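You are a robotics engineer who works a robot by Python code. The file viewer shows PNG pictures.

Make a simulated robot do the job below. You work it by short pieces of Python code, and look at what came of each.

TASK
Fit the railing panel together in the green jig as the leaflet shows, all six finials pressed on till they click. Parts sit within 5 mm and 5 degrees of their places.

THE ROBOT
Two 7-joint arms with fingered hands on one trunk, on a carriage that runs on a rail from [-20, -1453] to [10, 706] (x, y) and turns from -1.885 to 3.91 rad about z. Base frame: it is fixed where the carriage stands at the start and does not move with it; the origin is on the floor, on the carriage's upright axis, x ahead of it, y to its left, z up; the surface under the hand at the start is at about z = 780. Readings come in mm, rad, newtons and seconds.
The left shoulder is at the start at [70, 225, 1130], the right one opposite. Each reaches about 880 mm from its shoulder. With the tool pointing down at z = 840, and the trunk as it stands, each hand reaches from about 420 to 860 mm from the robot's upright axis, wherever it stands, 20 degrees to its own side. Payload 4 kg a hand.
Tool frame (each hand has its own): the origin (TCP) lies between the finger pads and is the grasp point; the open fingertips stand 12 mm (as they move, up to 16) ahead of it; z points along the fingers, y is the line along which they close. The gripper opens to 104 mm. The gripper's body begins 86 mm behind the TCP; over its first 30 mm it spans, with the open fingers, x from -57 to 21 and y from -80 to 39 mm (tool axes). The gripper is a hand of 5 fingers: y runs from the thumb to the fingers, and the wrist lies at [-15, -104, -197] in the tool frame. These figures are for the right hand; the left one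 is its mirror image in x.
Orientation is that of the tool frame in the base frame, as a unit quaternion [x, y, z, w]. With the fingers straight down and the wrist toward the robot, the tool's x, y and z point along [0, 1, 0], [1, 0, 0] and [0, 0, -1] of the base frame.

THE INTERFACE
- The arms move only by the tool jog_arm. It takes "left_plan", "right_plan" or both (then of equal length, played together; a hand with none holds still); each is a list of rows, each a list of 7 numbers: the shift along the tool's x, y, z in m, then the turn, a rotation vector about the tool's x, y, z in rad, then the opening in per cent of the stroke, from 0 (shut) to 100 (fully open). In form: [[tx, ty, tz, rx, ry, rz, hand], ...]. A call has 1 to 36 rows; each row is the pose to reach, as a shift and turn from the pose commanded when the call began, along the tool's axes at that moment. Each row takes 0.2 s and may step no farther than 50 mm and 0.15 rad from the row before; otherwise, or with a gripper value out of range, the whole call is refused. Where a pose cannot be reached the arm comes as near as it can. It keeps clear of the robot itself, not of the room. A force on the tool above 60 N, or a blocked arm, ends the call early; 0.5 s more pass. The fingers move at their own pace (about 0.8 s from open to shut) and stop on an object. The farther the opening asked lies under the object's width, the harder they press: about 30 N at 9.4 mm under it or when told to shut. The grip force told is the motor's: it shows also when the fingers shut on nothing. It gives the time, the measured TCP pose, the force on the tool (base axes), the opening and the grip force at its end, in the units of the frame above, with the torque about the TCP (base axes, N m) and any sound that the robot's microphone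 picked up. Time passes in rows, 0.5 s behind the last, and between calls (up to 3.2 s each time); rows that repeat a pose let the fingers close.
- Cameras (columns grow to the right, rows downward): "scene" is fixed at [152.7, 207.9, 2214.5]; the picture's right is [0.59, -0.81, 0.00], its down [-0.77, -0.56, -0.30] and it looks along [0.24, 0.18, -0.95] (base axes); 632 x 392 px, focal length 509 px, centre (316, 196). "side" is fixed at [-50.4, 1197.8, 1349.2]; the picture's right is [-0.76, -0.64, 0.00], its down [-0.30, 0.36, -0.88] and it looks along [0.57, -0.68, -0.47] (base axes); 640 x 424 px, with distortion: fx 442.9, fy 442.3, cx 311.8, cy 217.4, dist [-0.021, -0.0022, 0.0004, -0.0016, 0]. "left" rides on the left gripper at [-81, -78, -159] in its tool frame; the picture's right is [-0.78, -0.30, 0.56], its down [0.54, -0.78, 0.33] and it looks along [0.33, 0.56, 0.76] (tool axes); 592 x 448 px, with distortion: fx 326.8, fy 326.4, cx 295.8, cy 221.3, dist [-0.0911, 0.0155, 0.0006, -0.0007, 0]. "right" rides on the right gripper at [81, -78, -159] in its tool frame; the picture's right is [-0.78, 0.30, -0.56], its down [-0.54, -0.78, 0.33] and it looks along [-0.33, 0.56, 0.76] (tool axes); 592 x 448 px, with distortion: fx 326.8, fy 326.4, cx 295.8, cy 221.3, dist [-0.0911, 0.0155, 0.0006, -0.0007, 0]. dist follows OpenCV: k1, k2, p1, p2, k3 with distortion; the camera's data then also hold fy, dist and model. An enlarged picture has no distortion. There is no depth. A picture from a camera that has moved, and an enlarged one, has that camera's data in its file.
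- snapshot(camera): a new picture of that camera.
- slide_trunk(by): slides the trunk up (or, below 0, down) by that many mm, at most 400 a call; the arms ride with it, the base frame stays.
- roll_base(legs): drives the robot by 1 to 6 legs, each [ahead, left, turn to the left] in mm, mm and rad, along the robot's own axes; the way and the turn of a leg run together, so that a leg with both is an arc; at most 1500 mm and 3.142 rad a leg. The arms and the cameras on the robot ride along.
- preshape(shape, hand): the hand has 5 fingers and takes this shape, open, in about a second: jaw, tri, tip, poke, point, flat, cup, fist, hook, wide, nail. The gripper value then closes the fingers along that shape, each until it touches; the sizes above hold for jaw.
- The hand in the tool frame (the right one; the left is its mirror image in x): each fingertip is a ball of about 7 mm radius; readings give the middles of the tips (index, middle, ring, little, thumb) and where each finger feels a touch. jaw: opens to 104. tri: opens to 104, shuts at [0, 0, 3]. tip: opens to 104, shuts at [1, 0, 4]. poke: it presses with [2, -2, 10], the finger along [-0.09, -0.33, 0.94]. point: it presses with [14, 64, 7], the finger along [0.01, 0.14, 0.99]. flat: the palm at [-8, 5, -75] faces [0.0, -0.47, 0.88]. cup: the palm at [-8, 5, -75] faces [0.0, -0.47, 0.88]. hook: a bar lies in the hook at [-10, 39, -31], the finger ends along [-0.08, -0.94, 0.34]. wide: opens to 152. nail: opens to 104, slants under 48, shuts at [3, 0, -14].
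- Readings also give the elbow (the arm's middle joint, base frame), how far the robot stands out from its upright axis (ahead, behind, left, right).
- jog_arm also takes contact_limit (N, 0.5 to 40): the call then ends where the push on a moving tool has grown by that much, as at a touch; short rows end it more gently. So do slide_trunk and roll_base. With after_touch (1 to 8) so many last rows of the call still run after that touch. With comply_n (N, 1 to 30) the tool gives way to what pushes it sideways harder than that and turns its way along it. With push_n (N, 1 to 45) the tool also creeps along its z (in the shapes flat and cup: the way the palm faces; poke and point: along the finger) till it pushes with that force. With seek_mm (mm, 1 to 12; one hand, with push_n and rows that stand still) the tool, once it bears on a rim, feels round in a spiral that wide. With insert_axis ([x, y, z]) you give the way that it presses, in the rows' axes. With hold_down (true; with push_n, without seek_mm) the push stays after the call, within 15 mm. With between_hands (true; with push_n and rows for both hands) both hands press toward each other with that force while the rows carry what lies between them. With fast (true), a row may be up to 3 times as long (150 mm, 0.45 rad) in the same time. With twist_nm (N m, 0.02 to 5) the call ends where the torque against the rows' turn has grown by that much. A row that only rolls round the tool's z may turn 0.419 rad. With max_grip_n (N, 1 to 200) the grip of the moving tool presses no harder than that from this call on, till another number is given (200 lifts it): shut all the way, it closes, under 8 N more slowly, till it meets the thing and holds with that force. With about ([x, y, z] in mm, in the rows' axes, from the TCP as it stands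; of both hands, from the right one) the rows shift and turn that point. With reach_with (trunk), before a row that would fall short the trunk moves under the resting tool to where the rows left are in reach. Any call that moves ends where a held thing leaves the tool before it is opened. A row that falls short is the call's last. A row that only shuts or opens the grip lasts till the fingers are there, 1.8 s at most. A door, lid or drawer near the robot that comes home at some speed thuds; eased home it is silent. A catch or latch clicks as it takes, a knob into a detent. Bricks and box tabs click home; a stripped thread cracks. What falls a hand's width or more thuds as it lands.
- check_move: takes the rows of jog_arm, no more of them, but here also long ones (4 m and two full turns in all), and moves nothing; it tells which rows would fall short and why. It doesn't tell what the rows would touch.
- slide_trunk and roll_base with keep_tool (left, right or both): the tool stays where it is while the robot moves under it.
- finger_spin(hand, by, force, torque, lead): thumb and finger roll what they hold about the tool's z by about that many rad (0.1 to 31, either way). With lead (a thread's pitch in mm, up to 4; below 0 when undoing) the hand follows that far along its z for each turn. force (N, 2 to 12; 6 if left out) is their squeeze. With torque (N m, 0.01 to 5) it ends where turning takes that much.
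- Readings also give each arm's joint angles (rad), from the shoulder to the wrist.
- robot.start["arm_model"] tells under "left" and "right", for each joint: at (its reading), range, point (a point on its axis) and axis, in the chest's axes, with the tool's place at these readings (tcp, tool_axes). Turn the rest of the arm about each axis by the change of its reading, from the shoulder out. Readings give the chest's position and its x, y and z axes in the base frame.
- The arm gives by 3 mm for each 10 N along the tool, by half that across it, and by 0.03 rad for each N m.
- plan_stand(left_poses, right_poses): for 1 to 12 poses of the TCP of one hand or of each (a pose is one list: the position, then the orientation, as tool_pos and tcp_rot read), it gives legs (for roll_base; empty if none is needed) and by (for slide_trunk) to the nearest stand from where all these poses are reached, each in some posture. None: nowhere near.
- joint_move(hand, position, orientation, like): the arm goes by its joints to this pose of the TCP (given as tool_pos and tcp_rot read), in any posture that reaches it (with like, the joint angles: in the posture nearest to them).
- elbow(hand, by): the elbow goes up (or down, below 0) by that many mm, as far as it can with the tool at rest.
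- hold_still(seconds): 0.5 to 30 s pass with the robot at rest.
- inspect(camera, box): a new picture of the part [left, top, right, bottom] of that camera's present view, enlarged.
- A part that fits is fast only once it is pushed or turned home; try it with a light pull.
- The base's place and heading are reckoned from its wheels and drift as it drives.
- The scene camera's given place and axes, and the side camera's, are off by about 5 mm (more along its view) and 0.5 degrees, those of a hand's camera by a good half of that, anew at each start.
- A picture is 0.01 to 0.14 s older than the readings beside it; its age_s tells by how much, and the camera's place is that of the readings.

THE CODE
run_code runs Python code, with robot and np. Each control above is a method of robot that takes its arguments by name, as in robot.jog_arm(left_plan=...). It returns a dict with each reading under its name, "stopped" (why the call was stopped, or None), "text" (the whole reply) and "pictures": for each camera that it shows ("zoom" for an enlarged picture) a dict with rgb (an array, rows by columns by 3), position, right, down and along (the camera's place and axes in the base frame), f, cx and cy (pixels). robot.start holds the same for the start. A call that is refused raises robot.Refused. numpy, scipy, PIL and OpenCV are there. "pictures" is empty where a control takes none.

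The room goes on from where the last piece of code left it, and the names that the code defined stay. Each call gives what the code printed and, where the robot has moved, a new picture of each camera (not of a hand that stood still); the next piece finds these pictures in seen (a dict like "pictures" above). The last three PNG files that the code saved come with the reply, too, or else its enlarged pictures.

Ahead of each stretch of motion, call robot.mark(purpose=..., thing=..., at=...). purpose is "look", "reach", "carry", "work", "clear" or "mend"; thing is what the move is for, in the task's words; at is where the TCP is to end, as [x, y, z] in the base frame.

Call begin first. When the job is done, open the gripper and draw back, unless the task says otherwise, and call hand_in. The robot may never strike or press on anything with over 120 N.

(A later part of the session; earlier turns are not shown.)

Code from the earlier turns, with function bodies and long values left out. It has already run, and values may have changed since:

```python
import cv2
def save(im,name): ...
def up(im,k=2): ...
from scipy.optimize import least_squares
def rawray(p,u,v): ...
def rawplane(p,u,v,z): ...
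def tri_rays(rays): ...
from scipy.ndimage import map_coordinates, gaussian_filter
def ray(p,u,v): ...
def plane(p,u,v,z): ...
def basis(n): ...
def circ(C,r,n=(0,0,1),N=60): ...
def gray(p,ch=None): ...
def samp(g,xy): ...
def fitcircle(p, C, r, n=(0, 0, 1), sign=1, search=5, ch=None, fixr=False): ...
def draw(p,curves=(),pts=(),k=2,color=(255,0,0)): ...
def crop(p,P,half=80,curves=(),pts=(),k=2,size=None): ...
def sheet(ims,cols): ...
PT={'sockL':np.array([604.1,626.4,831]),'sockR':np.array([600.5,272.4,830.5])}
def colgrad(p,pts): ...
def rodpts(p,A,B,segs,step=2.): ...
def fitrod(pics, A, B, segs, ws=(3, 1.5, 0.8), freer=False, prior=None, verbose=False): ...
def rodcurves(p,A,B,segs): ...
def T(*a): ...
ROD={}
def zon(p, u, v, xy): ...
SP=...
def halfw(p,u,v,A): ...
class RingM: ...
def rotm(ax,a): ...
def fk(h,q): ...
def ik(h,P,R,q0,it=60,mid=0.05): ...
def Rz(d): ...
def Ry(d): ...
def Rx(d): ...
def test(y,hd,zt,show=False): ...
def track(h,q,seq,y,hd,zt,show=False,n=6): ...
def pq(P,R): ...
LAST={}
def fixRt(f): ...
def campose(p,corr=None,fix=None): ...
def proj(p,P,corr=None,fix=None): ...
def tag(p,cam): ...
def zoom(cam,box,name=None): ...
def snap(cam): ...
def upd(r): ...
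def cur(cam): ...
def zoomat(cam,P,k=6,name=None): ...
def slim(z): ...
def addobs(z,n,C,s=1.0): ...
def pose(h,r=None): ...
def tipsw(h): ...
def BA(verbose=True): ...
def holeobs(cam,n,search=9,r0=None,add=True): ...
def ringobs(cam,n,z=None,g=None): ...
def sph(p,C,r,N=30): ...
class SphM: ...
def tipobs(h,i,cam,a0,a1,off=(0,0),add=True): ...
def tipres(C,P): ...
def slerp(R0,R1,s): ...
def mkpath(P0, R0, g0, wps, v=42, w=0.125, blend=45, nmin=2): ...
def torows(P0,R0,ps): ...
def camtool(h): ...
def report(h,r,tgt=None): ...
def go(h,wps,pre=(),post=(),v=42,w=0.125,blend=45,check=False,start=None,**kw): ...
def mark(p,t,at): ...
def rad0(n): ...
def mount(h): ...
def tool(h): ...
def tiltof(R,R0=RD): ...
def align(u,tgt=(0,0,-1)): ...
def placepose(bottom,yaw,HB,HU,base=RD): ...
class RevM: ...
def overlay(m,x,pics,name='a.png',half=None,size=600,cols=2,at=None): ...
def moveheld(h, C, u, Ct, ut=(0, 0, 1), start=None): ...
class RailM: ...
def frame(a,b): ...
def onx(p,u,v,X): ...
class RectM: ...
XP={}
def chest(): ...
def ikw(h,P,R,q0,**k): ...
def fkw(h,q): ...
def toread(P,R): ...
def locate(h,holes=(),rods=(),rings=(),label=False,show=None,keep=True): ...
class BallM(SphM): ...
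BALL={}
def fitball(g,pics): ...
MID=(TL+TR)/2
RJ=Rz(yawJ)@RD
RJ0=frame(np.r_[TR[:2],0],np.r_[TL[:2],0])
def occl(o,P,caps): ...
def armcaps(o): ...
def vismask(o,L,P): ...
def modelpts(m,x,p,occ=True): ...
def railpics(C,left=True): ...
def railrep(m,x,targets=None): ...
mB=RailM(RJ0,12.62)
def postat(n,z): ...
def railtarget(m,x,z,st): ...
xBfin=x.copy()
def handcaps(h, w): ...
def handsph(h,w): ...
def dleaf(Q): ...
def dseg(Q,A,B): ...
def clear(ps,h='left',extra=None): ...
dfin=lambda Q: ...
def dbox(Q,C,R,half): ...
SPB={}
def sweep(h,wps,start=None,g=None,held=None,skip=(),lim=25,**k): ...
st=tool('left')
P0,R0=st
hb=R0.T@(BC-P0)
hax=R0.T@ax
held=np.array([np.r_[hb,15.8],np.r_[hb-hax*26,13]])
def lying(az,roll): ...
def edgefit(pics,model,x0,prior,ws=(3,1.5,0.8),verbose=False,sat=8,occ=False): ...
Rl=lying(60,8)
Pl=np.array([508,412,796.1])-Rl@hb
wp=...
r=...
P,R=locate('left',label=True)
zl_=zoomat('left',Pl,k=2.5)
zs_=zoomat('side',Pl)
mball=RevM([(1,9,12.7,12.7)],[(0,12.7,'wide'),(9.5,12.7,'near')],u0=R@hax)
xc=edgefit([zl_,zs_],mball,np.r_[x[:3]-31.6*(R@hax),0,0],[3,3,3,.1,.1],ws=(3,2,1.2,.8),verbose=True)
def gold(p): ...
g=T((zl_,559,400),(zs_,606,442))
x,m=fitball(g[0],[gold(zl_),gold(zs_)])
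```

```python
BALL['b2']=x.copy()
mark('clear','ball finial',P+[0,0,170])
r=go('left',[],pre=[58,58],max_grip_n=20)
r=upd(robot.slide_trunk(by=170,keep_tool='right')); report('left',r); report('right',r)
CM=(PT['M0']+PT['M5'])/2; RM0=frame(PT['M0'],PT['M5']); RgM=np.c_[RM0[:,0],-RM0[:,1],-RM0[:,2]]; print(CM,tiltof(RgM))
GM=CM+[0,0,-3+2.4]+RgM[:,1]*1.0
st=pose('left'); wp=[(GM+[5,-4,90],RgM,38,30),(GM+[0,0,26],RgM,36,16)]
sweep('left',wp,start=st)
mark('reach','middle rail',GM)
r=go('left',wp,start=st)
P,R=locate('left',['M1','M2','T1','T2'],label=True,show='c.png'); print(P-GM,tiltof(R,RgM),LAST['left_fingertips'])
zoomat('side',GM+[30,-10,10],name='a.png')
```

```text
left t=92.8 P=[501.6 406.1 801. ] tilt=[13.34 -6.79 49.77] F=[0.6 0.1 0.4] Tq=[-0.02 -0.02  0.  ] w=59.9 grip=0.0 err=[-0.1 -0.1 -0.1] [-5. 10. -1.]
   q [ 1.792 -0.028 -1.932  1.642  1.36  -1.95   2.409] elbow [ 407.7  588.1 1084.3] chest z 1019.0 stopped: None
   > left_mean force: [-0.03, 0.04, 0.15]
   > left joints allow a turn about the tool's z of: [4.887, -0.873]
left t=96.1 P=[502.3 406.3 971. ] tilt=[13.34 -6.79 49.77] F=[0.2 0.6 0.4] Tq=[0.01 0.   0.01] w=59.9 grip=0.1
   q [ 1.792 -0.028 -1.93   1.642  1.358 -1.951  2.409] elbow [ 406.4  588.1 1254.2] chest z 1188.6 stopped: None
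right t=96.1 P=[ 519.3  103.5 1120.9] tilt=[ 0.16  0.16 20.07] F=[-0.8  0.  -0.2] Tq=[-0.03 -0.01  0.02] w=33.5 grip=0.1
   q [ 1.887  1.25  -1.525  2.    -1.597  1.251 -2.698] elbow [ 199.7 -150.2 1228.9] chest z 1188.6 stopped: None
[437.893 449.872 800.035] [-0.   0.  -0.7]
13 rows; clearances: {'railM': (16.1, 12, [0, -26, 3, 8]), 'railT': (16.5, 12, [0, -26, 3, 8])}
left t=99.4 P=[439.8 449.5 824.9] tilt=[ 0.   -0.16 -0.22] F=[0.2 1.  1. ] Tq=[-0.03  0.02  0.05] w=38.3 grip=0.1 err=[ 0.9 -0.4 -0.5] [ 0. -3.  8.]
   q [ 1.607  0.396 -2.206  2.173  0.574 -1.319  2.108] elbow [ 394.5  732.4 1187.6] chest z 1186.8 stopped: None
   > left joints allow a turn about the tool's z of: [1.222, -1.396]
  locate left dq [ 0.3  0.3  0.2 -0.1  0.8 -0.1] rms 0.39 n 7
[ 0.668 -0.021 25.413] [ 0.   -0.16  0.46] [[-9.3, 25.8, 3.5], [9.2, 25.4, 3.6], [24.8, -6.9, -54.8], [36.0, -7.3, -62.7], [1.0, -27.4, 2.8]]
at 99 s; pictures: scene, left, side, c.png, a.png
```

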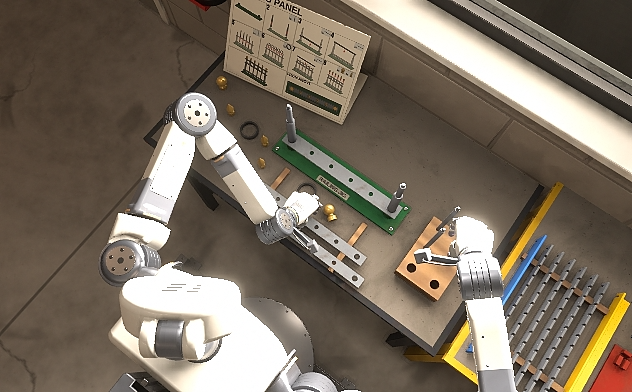

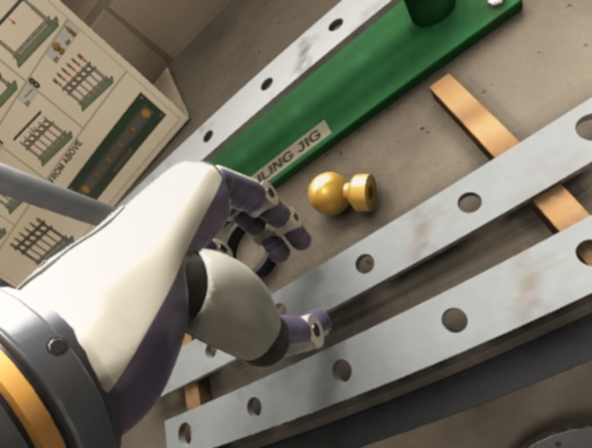

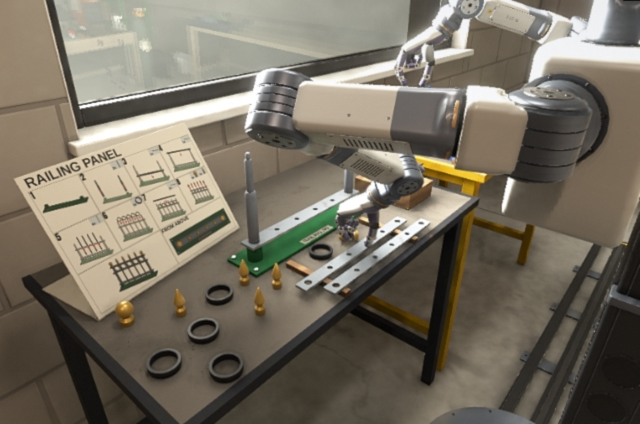

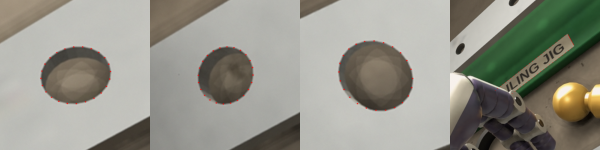

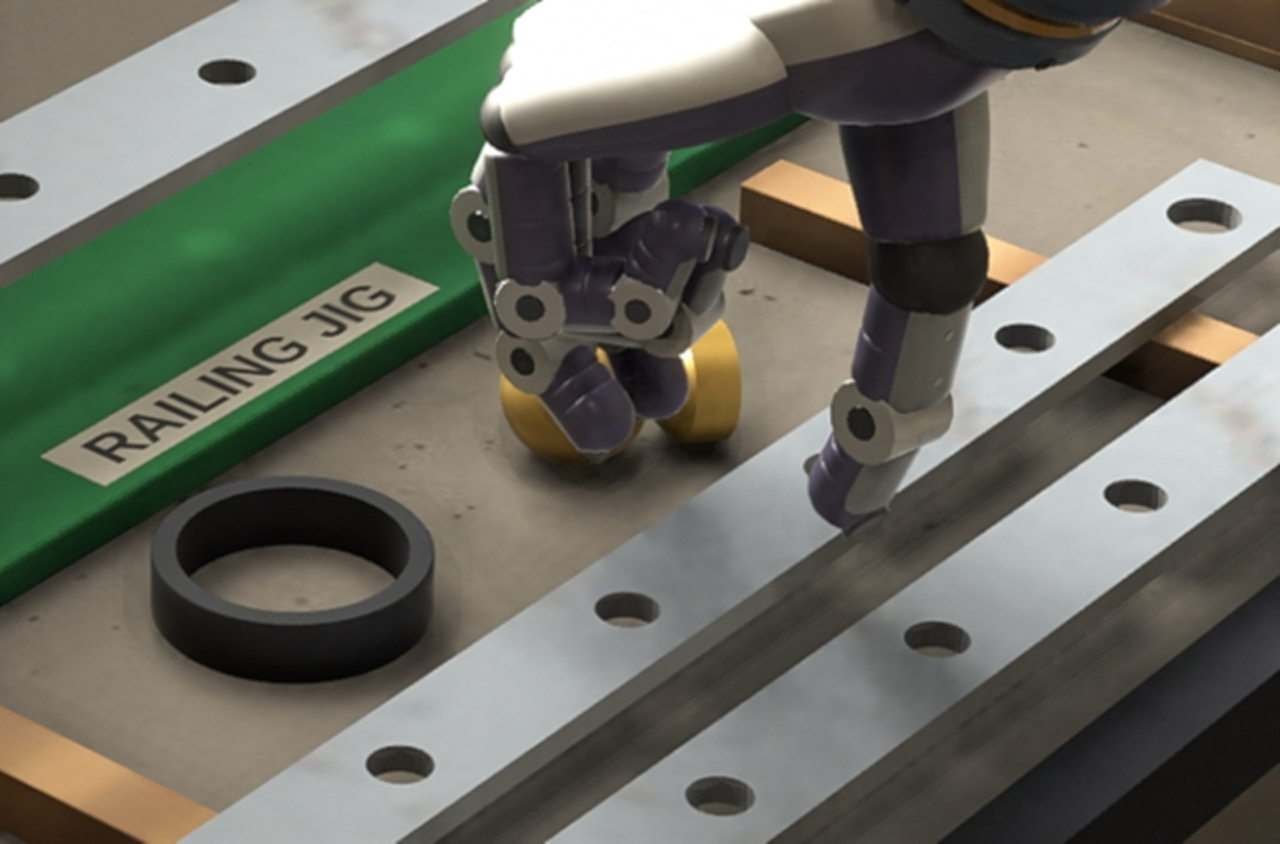

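```python
st=tool('left')
r=go('left',[(GM+[1.2,0,0.3],RgM,36,5)],start=st,contact_limit=3)
P,R=locate('left',['M1','M2','T1','T2'],label=True); print(P-GM,tiltof(R,RgM))
if r['stopped'] is None:
    tgt=CM+[0,0,-0.3]+RgM[:,1]*0.6
    r=go('left',[(tgt,RgM,33,2)],post=[33,0,0],start=(P,R),max_grip_n=20); print(LAST['left_fingertips'])
    P,R=locate('left',['T1','T2'],label=True); print(P-CM,tiltof(R,RgM))
mM=RailM(RM0,8.27)
pics=[zoomat('left',PT['M1'],k=1.5),zoomat('side',PT['M4'],k=4),zoomat('scene',PT['M1'],k=5)]
x=edgefit(pics,mM,np.r_[CM,0,0,0,15,6],[2,2,1,.02,.02,.02,.5,.5],ws=(3,1.5,1,.8),verbose=True,occ=True); print(x[:3]-CM,np.degrees(x[3:6]),x[6:]); xM=x.copy()
overlay(mM,x,pics,size=600,cols=3)
```

```text
left t=101.4 P=[439.7 449.7 800.2] tilt=[ 0.16  0.   -0.79] F=[0.4 1.2 0.3] Tq=[ 0.    0.   -0.03] w=38.3 grip=0.1 err=[-0.4 -0.2  0.5] [ 3. -0. -1.]
   q [ 1.548  0.387 -2.229  2.129  0.513 -1.302  2.114] elbow [ 394.7  731.  1167.4] chest z 1186.8 stopped: None
   > left joints allow a turn about the tool's z of: [1.222, -1.396]
  locate left dq [-0.7  0.7  0.5 -0.3 -0.6 -0.2] rms 0.19 n 7
[1.334 0.25  0.663] [-0.03 -0.14 -0.08]
left t=103.5 P=[439.2 448.9 799.7] tilt=[ 0.16  0.   -0.79] F=[ 0.4 -1.   0.2] Tq=[-0.04 -0.01  0.02] w=25.8 grip=20.4 err=[ 0.7 -1.  -0. ] [ 3. -0. -1.]
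   q [ 1.548  0.386 -2.227  2.129  0.511 -1.304  2.115] elbow [ 397.   730.9 1167.4] chest z 1186.8 stopped: None
   > left_mean force: [0.82, -0.15, 0.13]
   > left_touch: [[-8.9, 13.2, 3.0], [8.8, 13.9, 3.3], -, -, [0.1, -16.1, 1.4]]
   > left joints allow a turn about the tool's z of: [1.222, -1.396]
[[-8.6, 17.7, 4.3], [9.3, 18.1, 4.2], [23.6, -7.8, -62.5], [35.8, -6.7, -69.0], [0.1, -20.7, 2.4]]
  locate left dq [ 0.1  0.3 -0.1 -1.3  0.4 -1.2] rms 0.61 n 5
[ 1.476 -0.587  0.086] [ 0.05 -0.09 -0.05]
    left 167 0.06    side 357 0.1    scene 173 0.05
[0.05  0.03  0.131] [ 0.027 -0.375  0.072] [15.054  5.971]
at 104 s; pictures: scene, left, side, a.png
```

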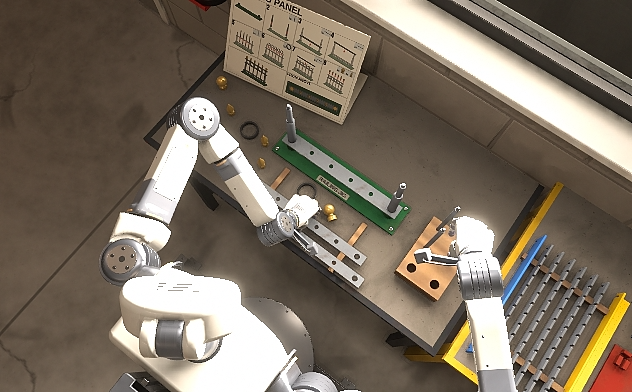

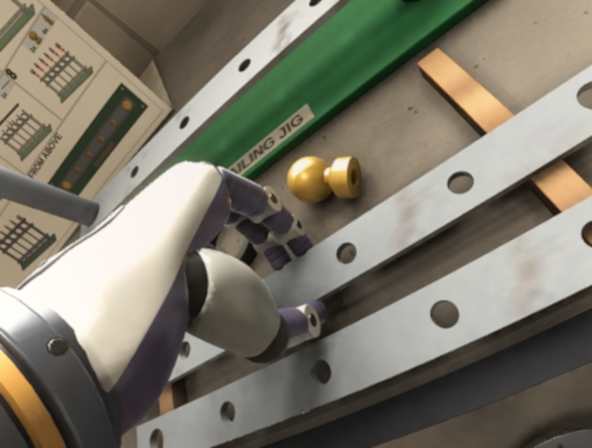

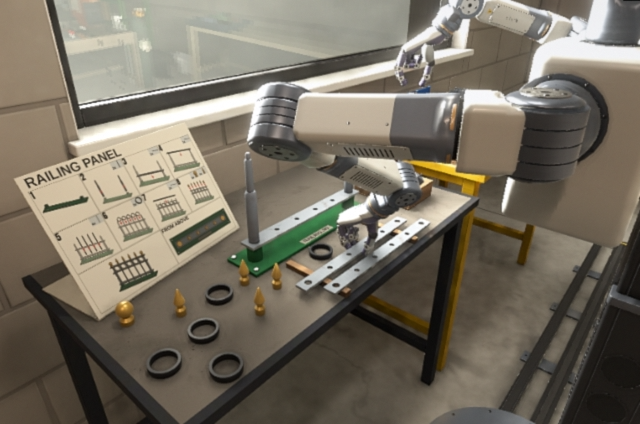

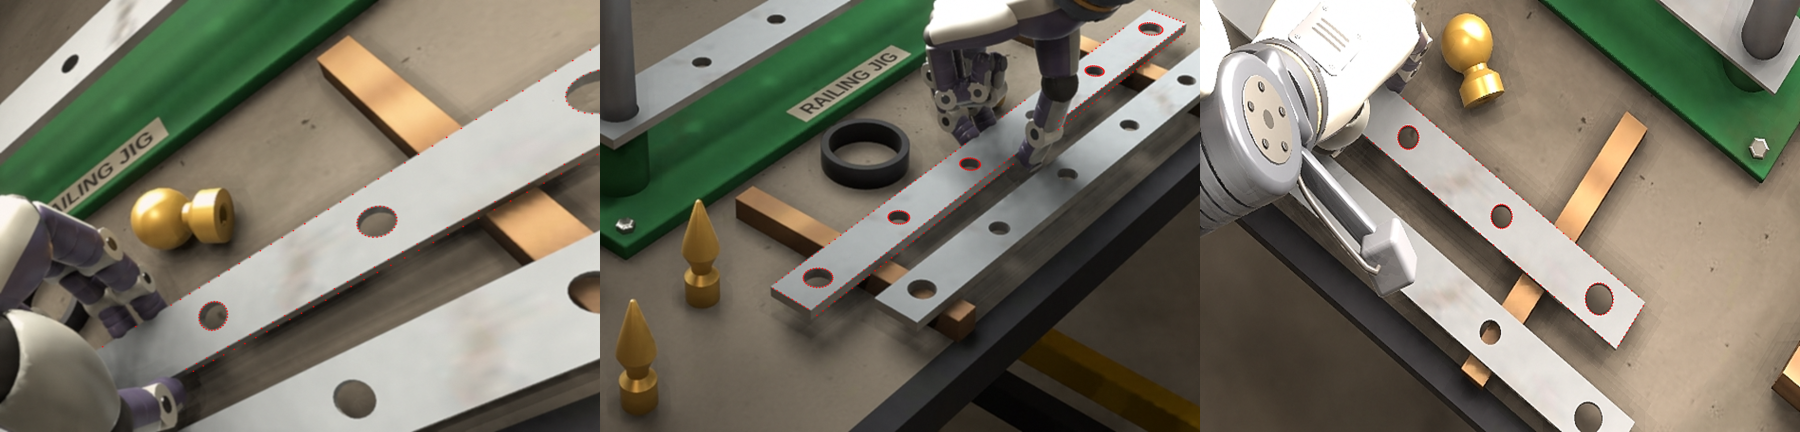

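```python
st=tool('left'); P0,R0=st; HC=R0.T@(xM[:3]-P0); print(HC)
Ph=np.r_[MID[:2],1046+14+6]-RJ@HC
wp=[(P0+[0,0,90],R0,0,22),([500,449,1095],RJ,0,34),(Ph+[0,0,26],RJ,0,20),(Ph,RJ,0,10)]
held=np.array([[a,0,3,15] for a in np.arange(-190,191,20)])
sweep('left',wp,start=st,g=28,held=held,skip=('railM',))
mark('carry','middle rail',np.r_[MID[:2],966])
r=go('left',wp,start=st)
HB_=[mB.hole(xBfin,i) for i in range(6)]
for i in range(6): PT['H%d'%i]=HB_[i]
st=locate('left',['H1','H2'],[],rings=['r5'],label=True); P0,R0=st
locate('right',['H1','H2'],[],label=True)
mM=RailM(RJ0,8.27); C=P0+R0@HC; pics=railpics(C)
x=edgefit(pics,mM,np.r_[C,0,0,0,15.05,5.95],[5,5,5,.05,.05,.05,.01,.01],ws=(6,4,2.5,1.5,.8),verbose=True,occ=True); railrep(mM,x)
overlay(mM,x,pics,size=560,cols=3)
```

```text
[ 0.599 -1.434 -0.047]
19 rows; clearances: {'table': (4.3, 0, [-190, 0, 3, 15]), 'railT': (5.6, 0, [0, -25, -4, 8]), 'postR': (1.9, 18, [-170, 0, 3, 15]), 'postL': (2.2, 18, [170, 0, 3, 15])}
left t=107.9 P=[ 601.   447.8 1065. ] tilt=[ 0.08  0.08 -0.79] F=[ 0.1  0.2 -4.5] Tq=[-0.03  0.02  0.  ] w=24.1 grip=20.0 err=[-1.1  0.1 -1. ] [1. 1. 1.]
   q [ 1.997  0.457 -1.89   1.742  1.29  -1.197  1.356] elbow [ 364.1  746.8 1310.5] chest z 1188.0 stopped: None
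   > left_touch: [[-9.2, 13.8, 3.4], [8.6, 13.8, 4.2], -, -, [0.0, -16.1, 3.6]]
   > left joints allow a turn about the tool's z of: [2.618, -2.269]
  locate left dq [-0.2  0.1 -0.  -0.1  0.2  1. ] rms 0.42 n 7
  locate right dq [ 0.2 -0.1  0.1 -0.3  0.4 -0.4] rms 0.25 n 6
    scene 143 0.13    scene 17 0.06    side 218 0.1    side 226 0.1    right 136 0.08    left 170 0.25
rail centre [ 600.99  447.95 1064.35] pitch/roll/yaw deg [-1.93  0.03  0.19] ends z 1070.3 1058.4
   hole 0 off post by [ 0.99 -0.2 ]
   hole 5 off post by [-0.27 -0.6 ]
at 108 s; pictures: scene, left, side, a.png
```

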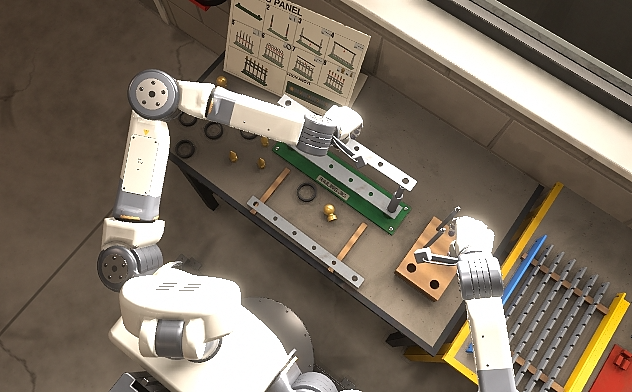

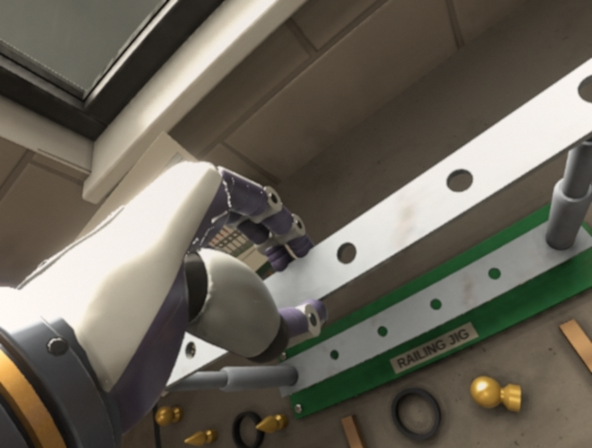

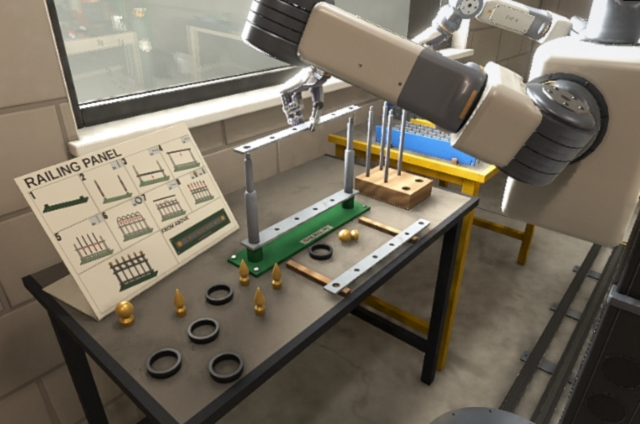

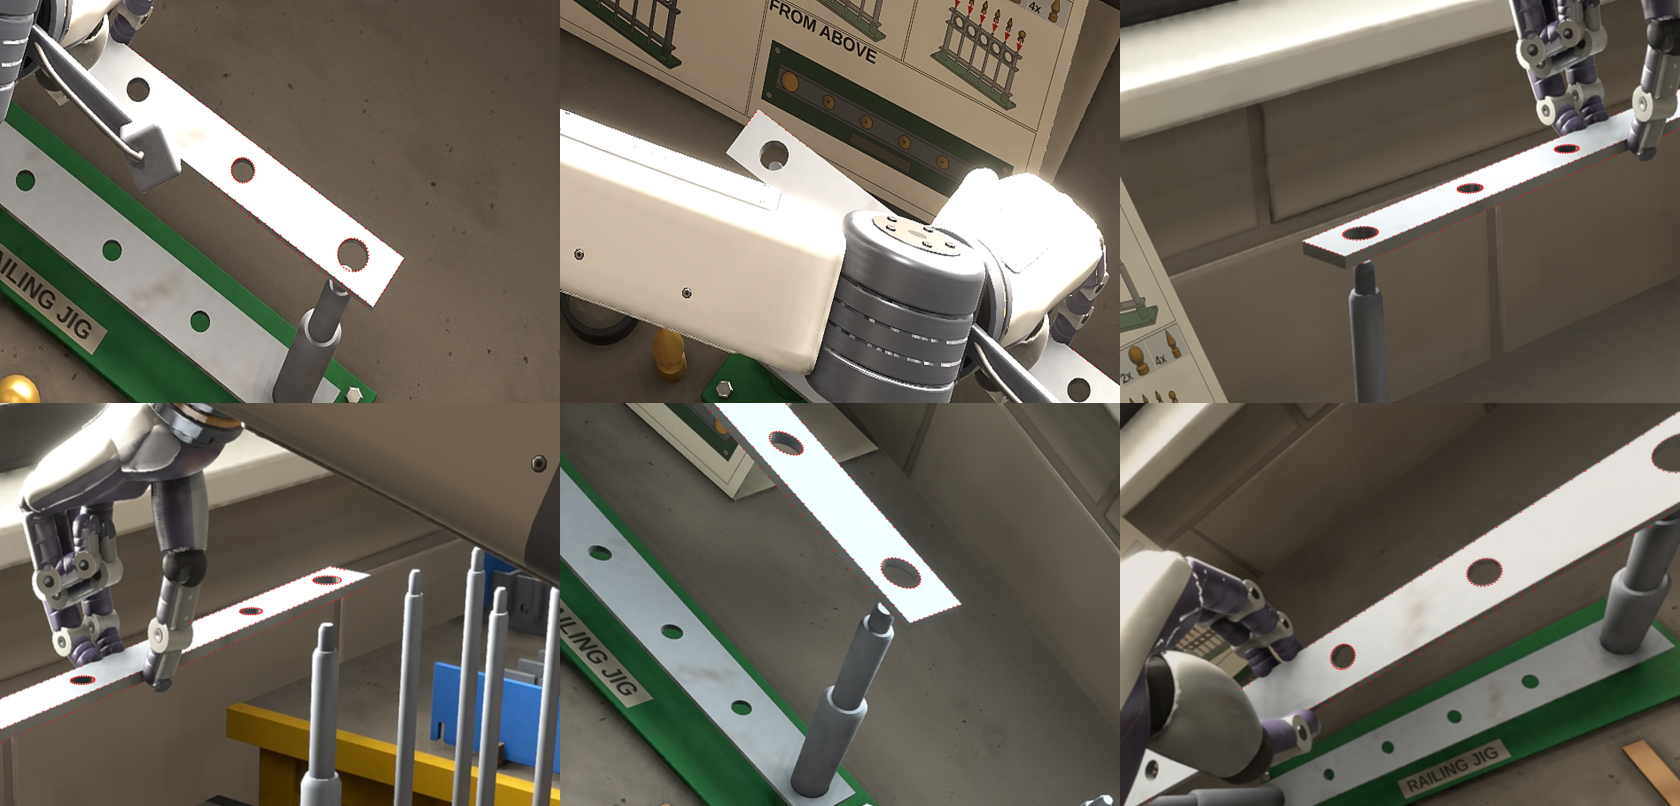

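```python
def refitposts(cams,lo=56,hi=238,pin=True,show=None):
    m=RevM([(lo,160,12.5,12.5),(182,hi,8,8)]+([(246,255,5.3,5.3)] if pin else []),[]); ims=[]
    for n in('sockR','sockL'):
        pics=[zoomat(c,PT[n]+[0,0,110],k={'scene':6,'side':4,'right':2.3,'left':1.6}[c]) for c in cams]; pics=[p for p in pics if p is not None]
        x=edgefit(pics,m,XP[n],[.5,.5,.01,.01,.01],ws=(2,1.2,.8),verbose=True,occ=True); XP[n]=x; print(n,x,'top',x[:3]+258*m.axis(x))
        ROD['post'+n[-1]]=(x[:3]+258*m.axis(x),x[:3]+58*m.axis(x)); ims+=[cv2.resize(draw(p,[modelpts(m,x,p)]),(450,320)) for p in pics]
    if show: save(sheet(ims,4),show)
refitposts(('scene','side','right','left'),show='b.png'); railrep(mM,x)
st=tool('left')
P1,R1=railtarget(mM,x,1057,st); P2,R2=railtarget(mM,x,1042,st)
r=go('left',[(P1,R1,0,4),(P2,R2,0,4)],start=st,w=0.02,blend=2,contact_limit=4)
C=x[:3]+(P2-st[0]); locate('left',['H1','H2'],[],rings=['r5'],label=True); locate('right',['H1','H2'],[],label=True)
pics=railpics(C)
x=edgefit(pics,mM,np.r_[C,0,0,0,15.05,5.95],[5,5,5,.05,.05,.05,.01,.01],ws=(4,2.5,1.5,.8),verbose=True,occ=True); railrep(mM,x)
overlay(mM,x,pics,size=560,cols=3)
```

```text
scene 162 0.18    side 169 0.21    right 143 0.15    left 131 0.15
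sockR [598.71  270.938 788.749  -0.001  -0.001] top [ 598.487  270.634 1046.749]
    scene 0 None    side 142 0.16    left 95 0.21
sockL [602.967 624.396 787.641  -0.001   0.001] top [ 602.639  624.751 1045.641]
rail centre [ 600.99  447.95 1064.35] pitch/roll/yaw deg [-1.93  0.03  0.19] ends z 1070.3 1058.4
   hole 0 off post by [0.59 0.45]
   hole 5 off post by [0.3  0.07]
left t=109.8 P=[ 601.5  446.2 1042.5] tilt=[ 2.03  0.08 -1.27] F=[-0.1 -0.7 -5.2] Tq=[ 0.   -0.03  0.01] w=24.1 grip=19.6 err=[-0.8 -0.8 -0.3] [-1. -0. -9.]
   q [ 1.965  0.442 -1.913  1.751  1.241 -1.197  1.377] elbow [ 368.   744.5 1303. ] chest z 1188.0 stopped: None
   > left_touch: [[-9.3, 13.2, 2.5], [8.1, 14.2, 4.1], -, -, [0.2, -15.2, 2.7]]
   > left joints allow a turn about the tool's z of: [2.793, -2.269]
  locate left dq [-0.4 -0.1  0.4 -0.5 -0.7 -0.7] rms 0.37 n 7
  locate right dq [ 0.2 -0.   0.1 -0.6  0.3 -0.1] rms 0.31 n 6
    scene 157 0.09    scene 53 0.06    side 213 0.1    side 238 0.1    right 143 0.18    left 170 0.17
rail centre [ 599.94  447.54 1041.57] pitch/roll/yaw deg [ 0.45  0.11 -0.23] ends z 1040.2 1043.0
   hole 0 off post by [-1.8  -0.07]
   hole 5 off post by [ 0.54 -0.24]
at 110 s; pictures: scene, left, side, b.png, a.png
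```

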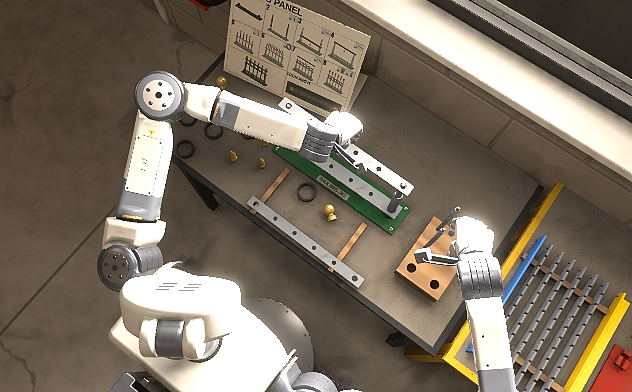

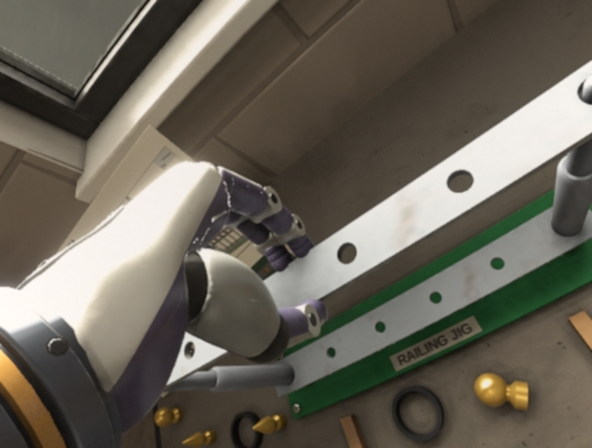

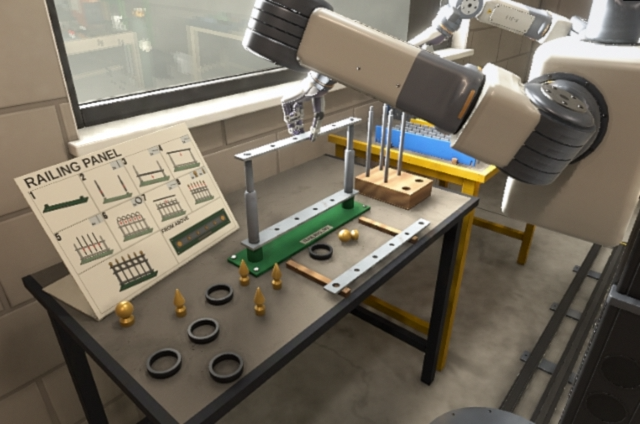

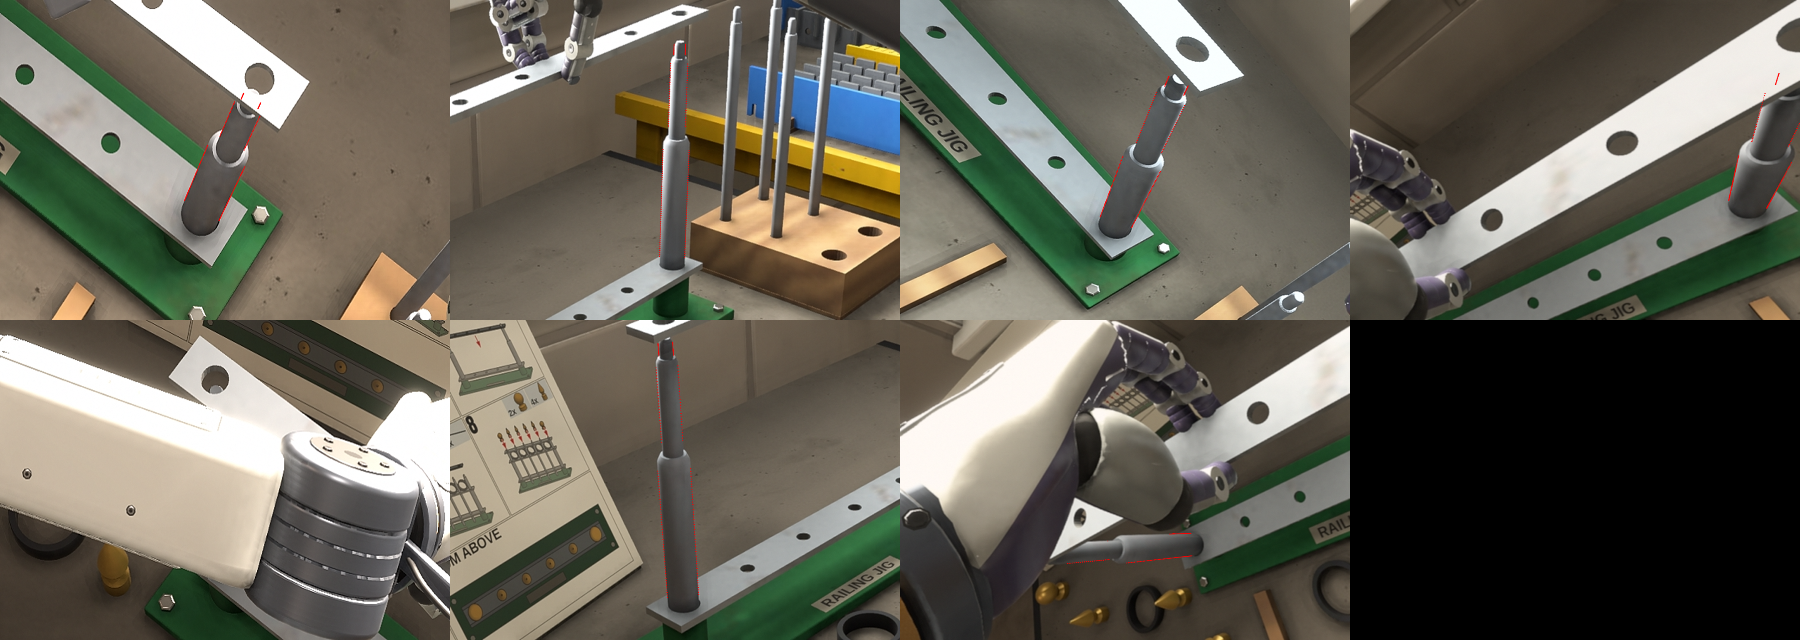

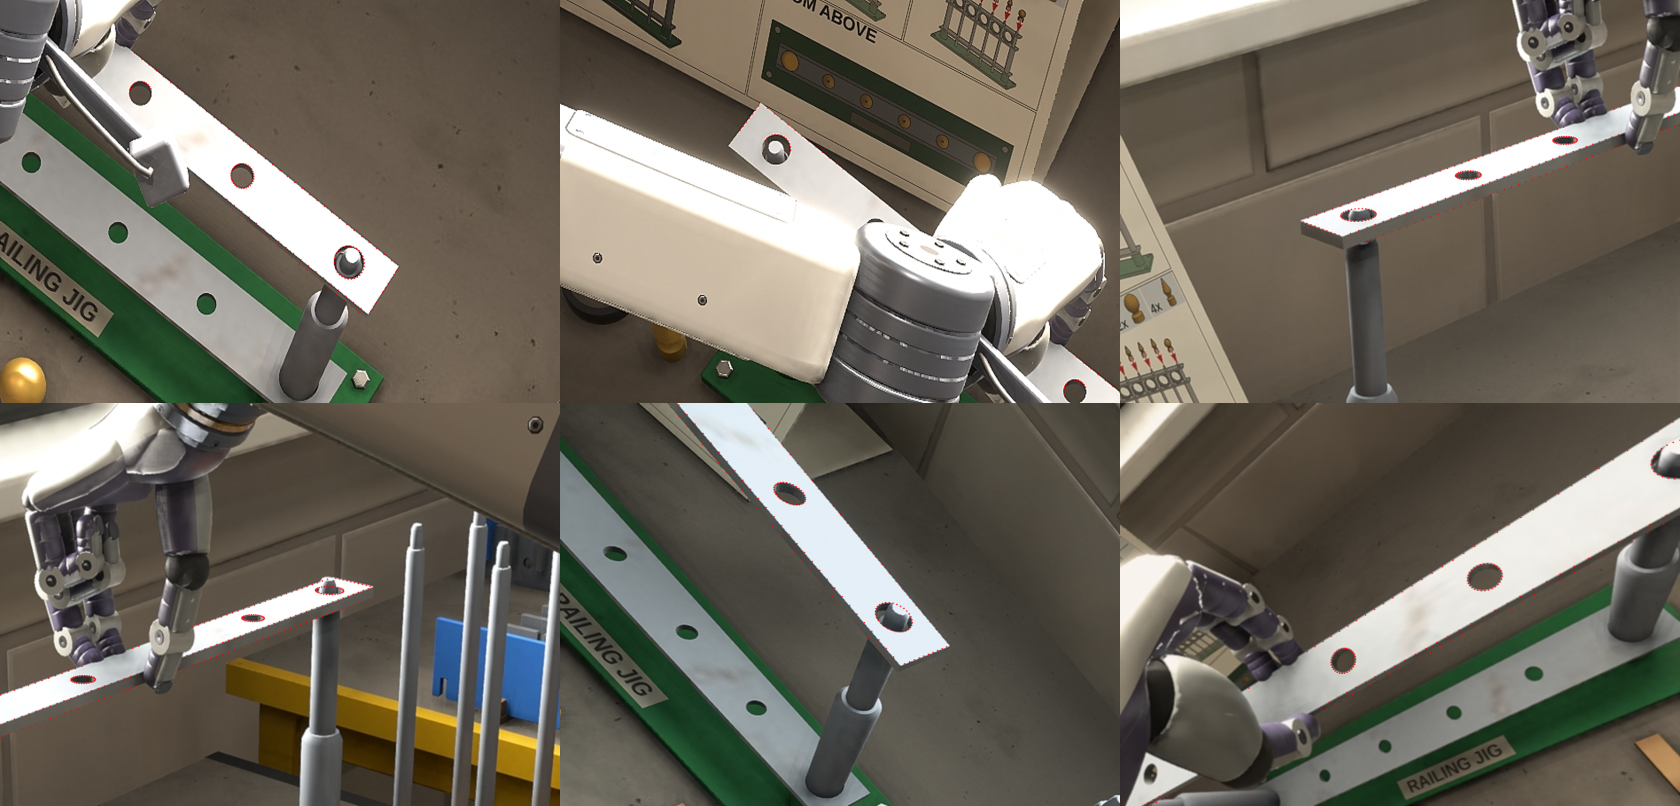

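```python
st=tool('left')
P1,R1=railtarget(mM,x,1041,st); P2,R2=railtarget(mM,x,1018,st)
r=go('left',[(P1,R1,0,1),(P2,R2,0,3)],start=st,w=0.005,blend=1,contact_limit=4)
C=x[:3]+(pose('left')[0]-st[0]); locate('left',['H1','H2'],[],rings=['r5'],label=True); locate('right',['H1','H2'],[],label=True)
pics=railpics(C)
x=edgefit(pics,mM,np.r_[C,0,0,0,15.05,5.95],[5,5,5,.05,.05,.05,.01,.01],ws=(6,4,2.5,1.5,.8),verbose=True,occ=True); railrep(mM,x)
overlay(mM,x,pics,size=560,cols=3)
```

```text
left t=112.6 P=[ 602.8  447.7 1018.1] tilt=[ 1.54 -0.08 -0.63] F=[ 0.4 -0.1 -5.5] Tq=[ 0.01 -0.02 -0.04] w=24.1 grip=20.3 err=[ 0.5  0.6 -0.9] [-0. -2.  3.]
   q [ 1.934  0.438 -1.946  1.761  1.19  -1.166  1.429] elbow [ 377.2  744.7 1293.3] chest z 1187.8 stopped: None
   > left_touch: [[-9.1, 14.2, 2.6], [9.3, 13.8, 4.1], -, -, [0.3, -16.5, 3.1]]
   > left joints allow a turn about the tool's z of: [2.793, -2.443]
  locate left dq [ 0.2 -0.6  0.1  0.8 -0.1  0.7] rms 0.61 n 7
  locate right dq [ 0.4  0.1  0.2 -0.4  0.1  0. ] rms 0.38 n 6
    scene 152 0.1    scene 42 0.1    side 208 0.06    side 244 0.1    right 183 0.07    left 172 0.15
rail centre [ 600.76  448.38 1017.04] pitch/roll/yaw deg [-1.06 -0.06  0.2 ] ends z 1020.3 1013.8
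   hole 0 off post by [0.36 0.75]
   hole 5 off post by [-0.03  0.63]
at 113 s; pictures: scene, left, side, a.png
```

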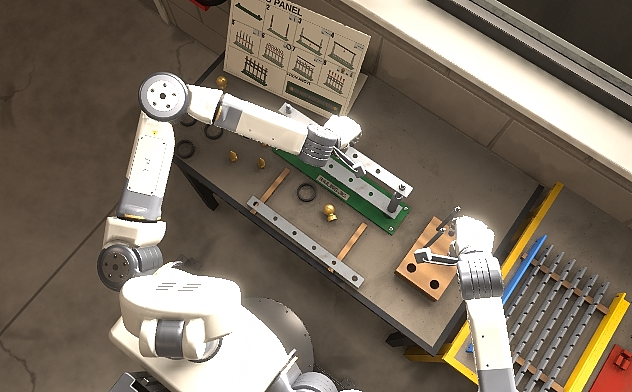

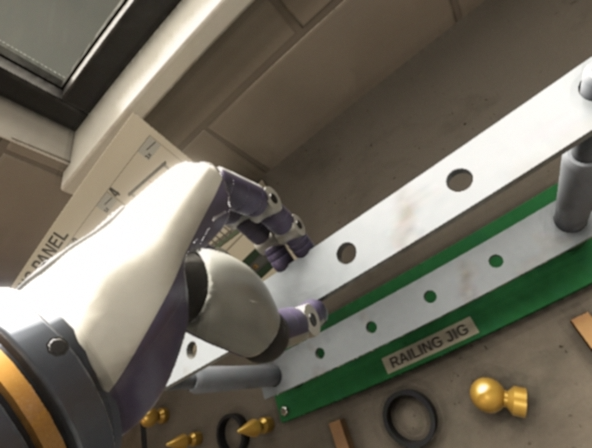

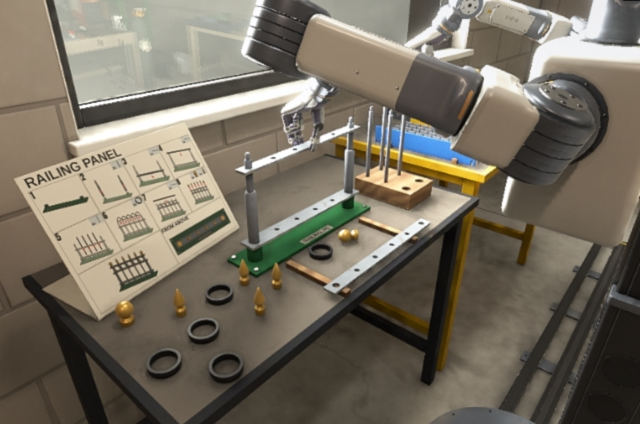

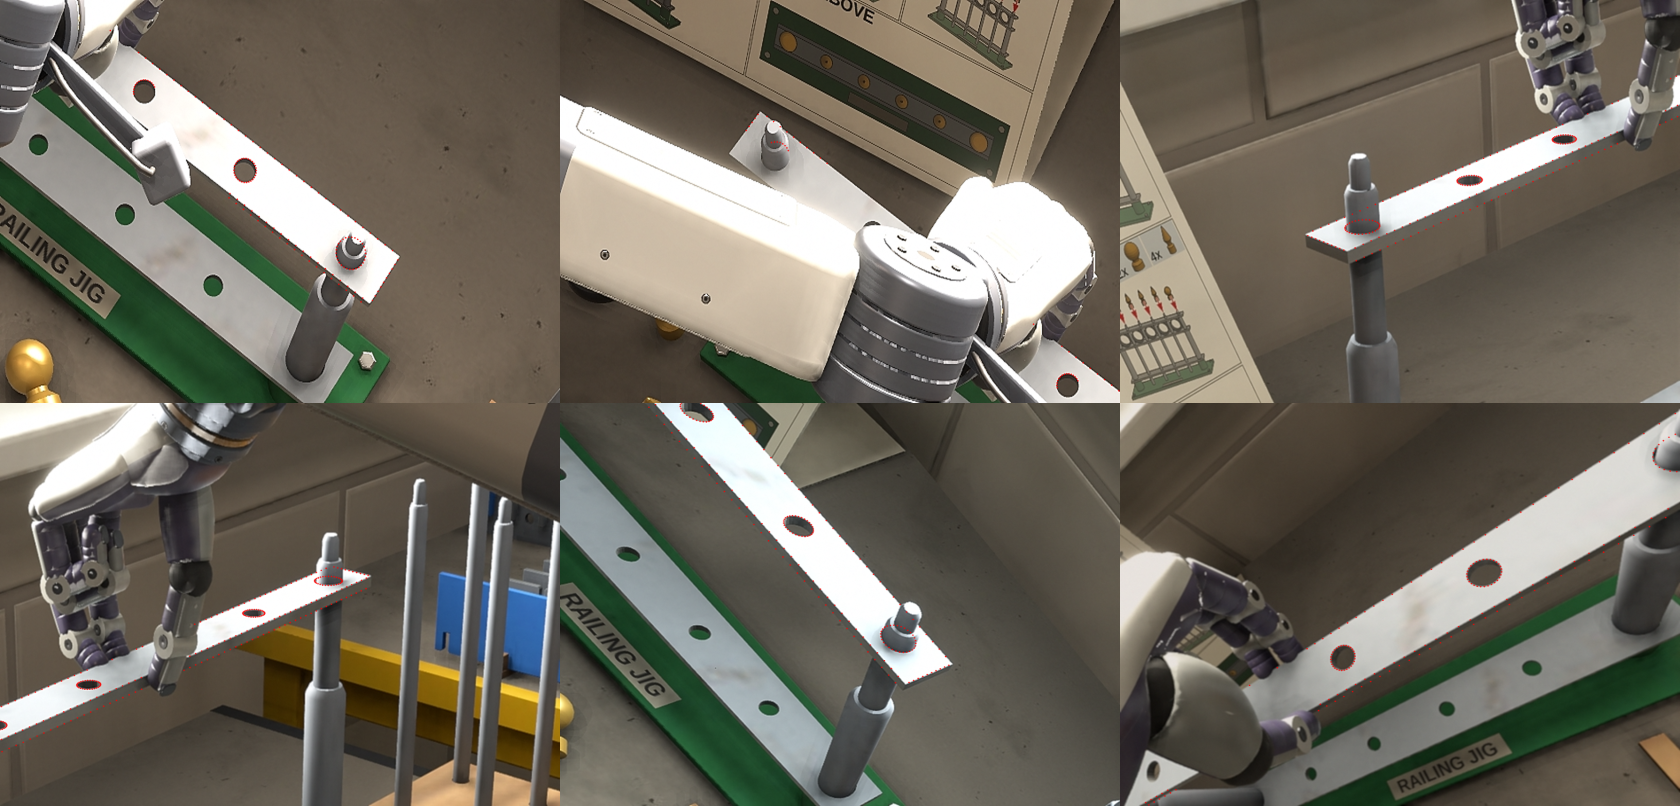

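```python
st=tool('left')
P2,R2=railtarget(mM,x,964,st)
r=go('left',[(P2,R2,0,5)],start=st,contact_limit=6)
C=x[:3]+(pose('left')[0]-st[0]); locate('left',['H1','H2'],[],rings=['r5'],label=True); locate('right',['H1','H2'],[],label=True)
pics=railpics(C)
x=edgefit(pics,mM,np.r_[C,0,0,0,15.05,5.95],[5,5,5,.05,.05,.05,.01,.01],ws=(6,4,2.5,1.5,.8),verbose=True,occ=True); railrep(mM,x)
overlay(mM,x,pics,size=560,cols=3)
```

```text
left t=115.5 P=[600.7 446.2 966.7] tilt=[ 2.59  0.16 -0.87] F=[ 0.1  0.5 -2.1] Tq=[-0.01 -0.05 -0.01] w=24.1 grip=20.0 err=[-1.5 -0.9  1.5] [ 0.  4. -2.]
   q [ 1.854  0.408 -1.998  1.752  1.091 -1.134  1.497] elbow [ 385.2  736.1 1271.3] chest z 1188.3 stopped: None
   > left_touch: [[-9.1, 14.0, 2.9], [9.1, 14.7, 4.0], -, -, [-0.7, -16.1, 2.1]]
   > left joints allow a turn about the tool's z of: [2.967, -2.443]
  locate left dq [-0.6  0.2 -0.4 -1.6 -1.1  0.7] rms 0.59 n 7
  locate right dq [ 0.4  0.1  0.2 -0.5  0.1  0.1] rms 0.43 n 6
    scene 140 0.1    scene 56 0.05    side 209 0.05    side 248 0.1    right 195 0.07    left 171 0.13
rail centre [600.11 447.19 966.26] pitch/roll/yaw deg [ 0.01 -0.21  0.16] ends z 966.2 966.3
   hole 0 off post by [-0.48 -0.53]
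   hole 5 off post by [-0.6  -0.46]
at 115 s; pictures: scene, left, side, a.png
```

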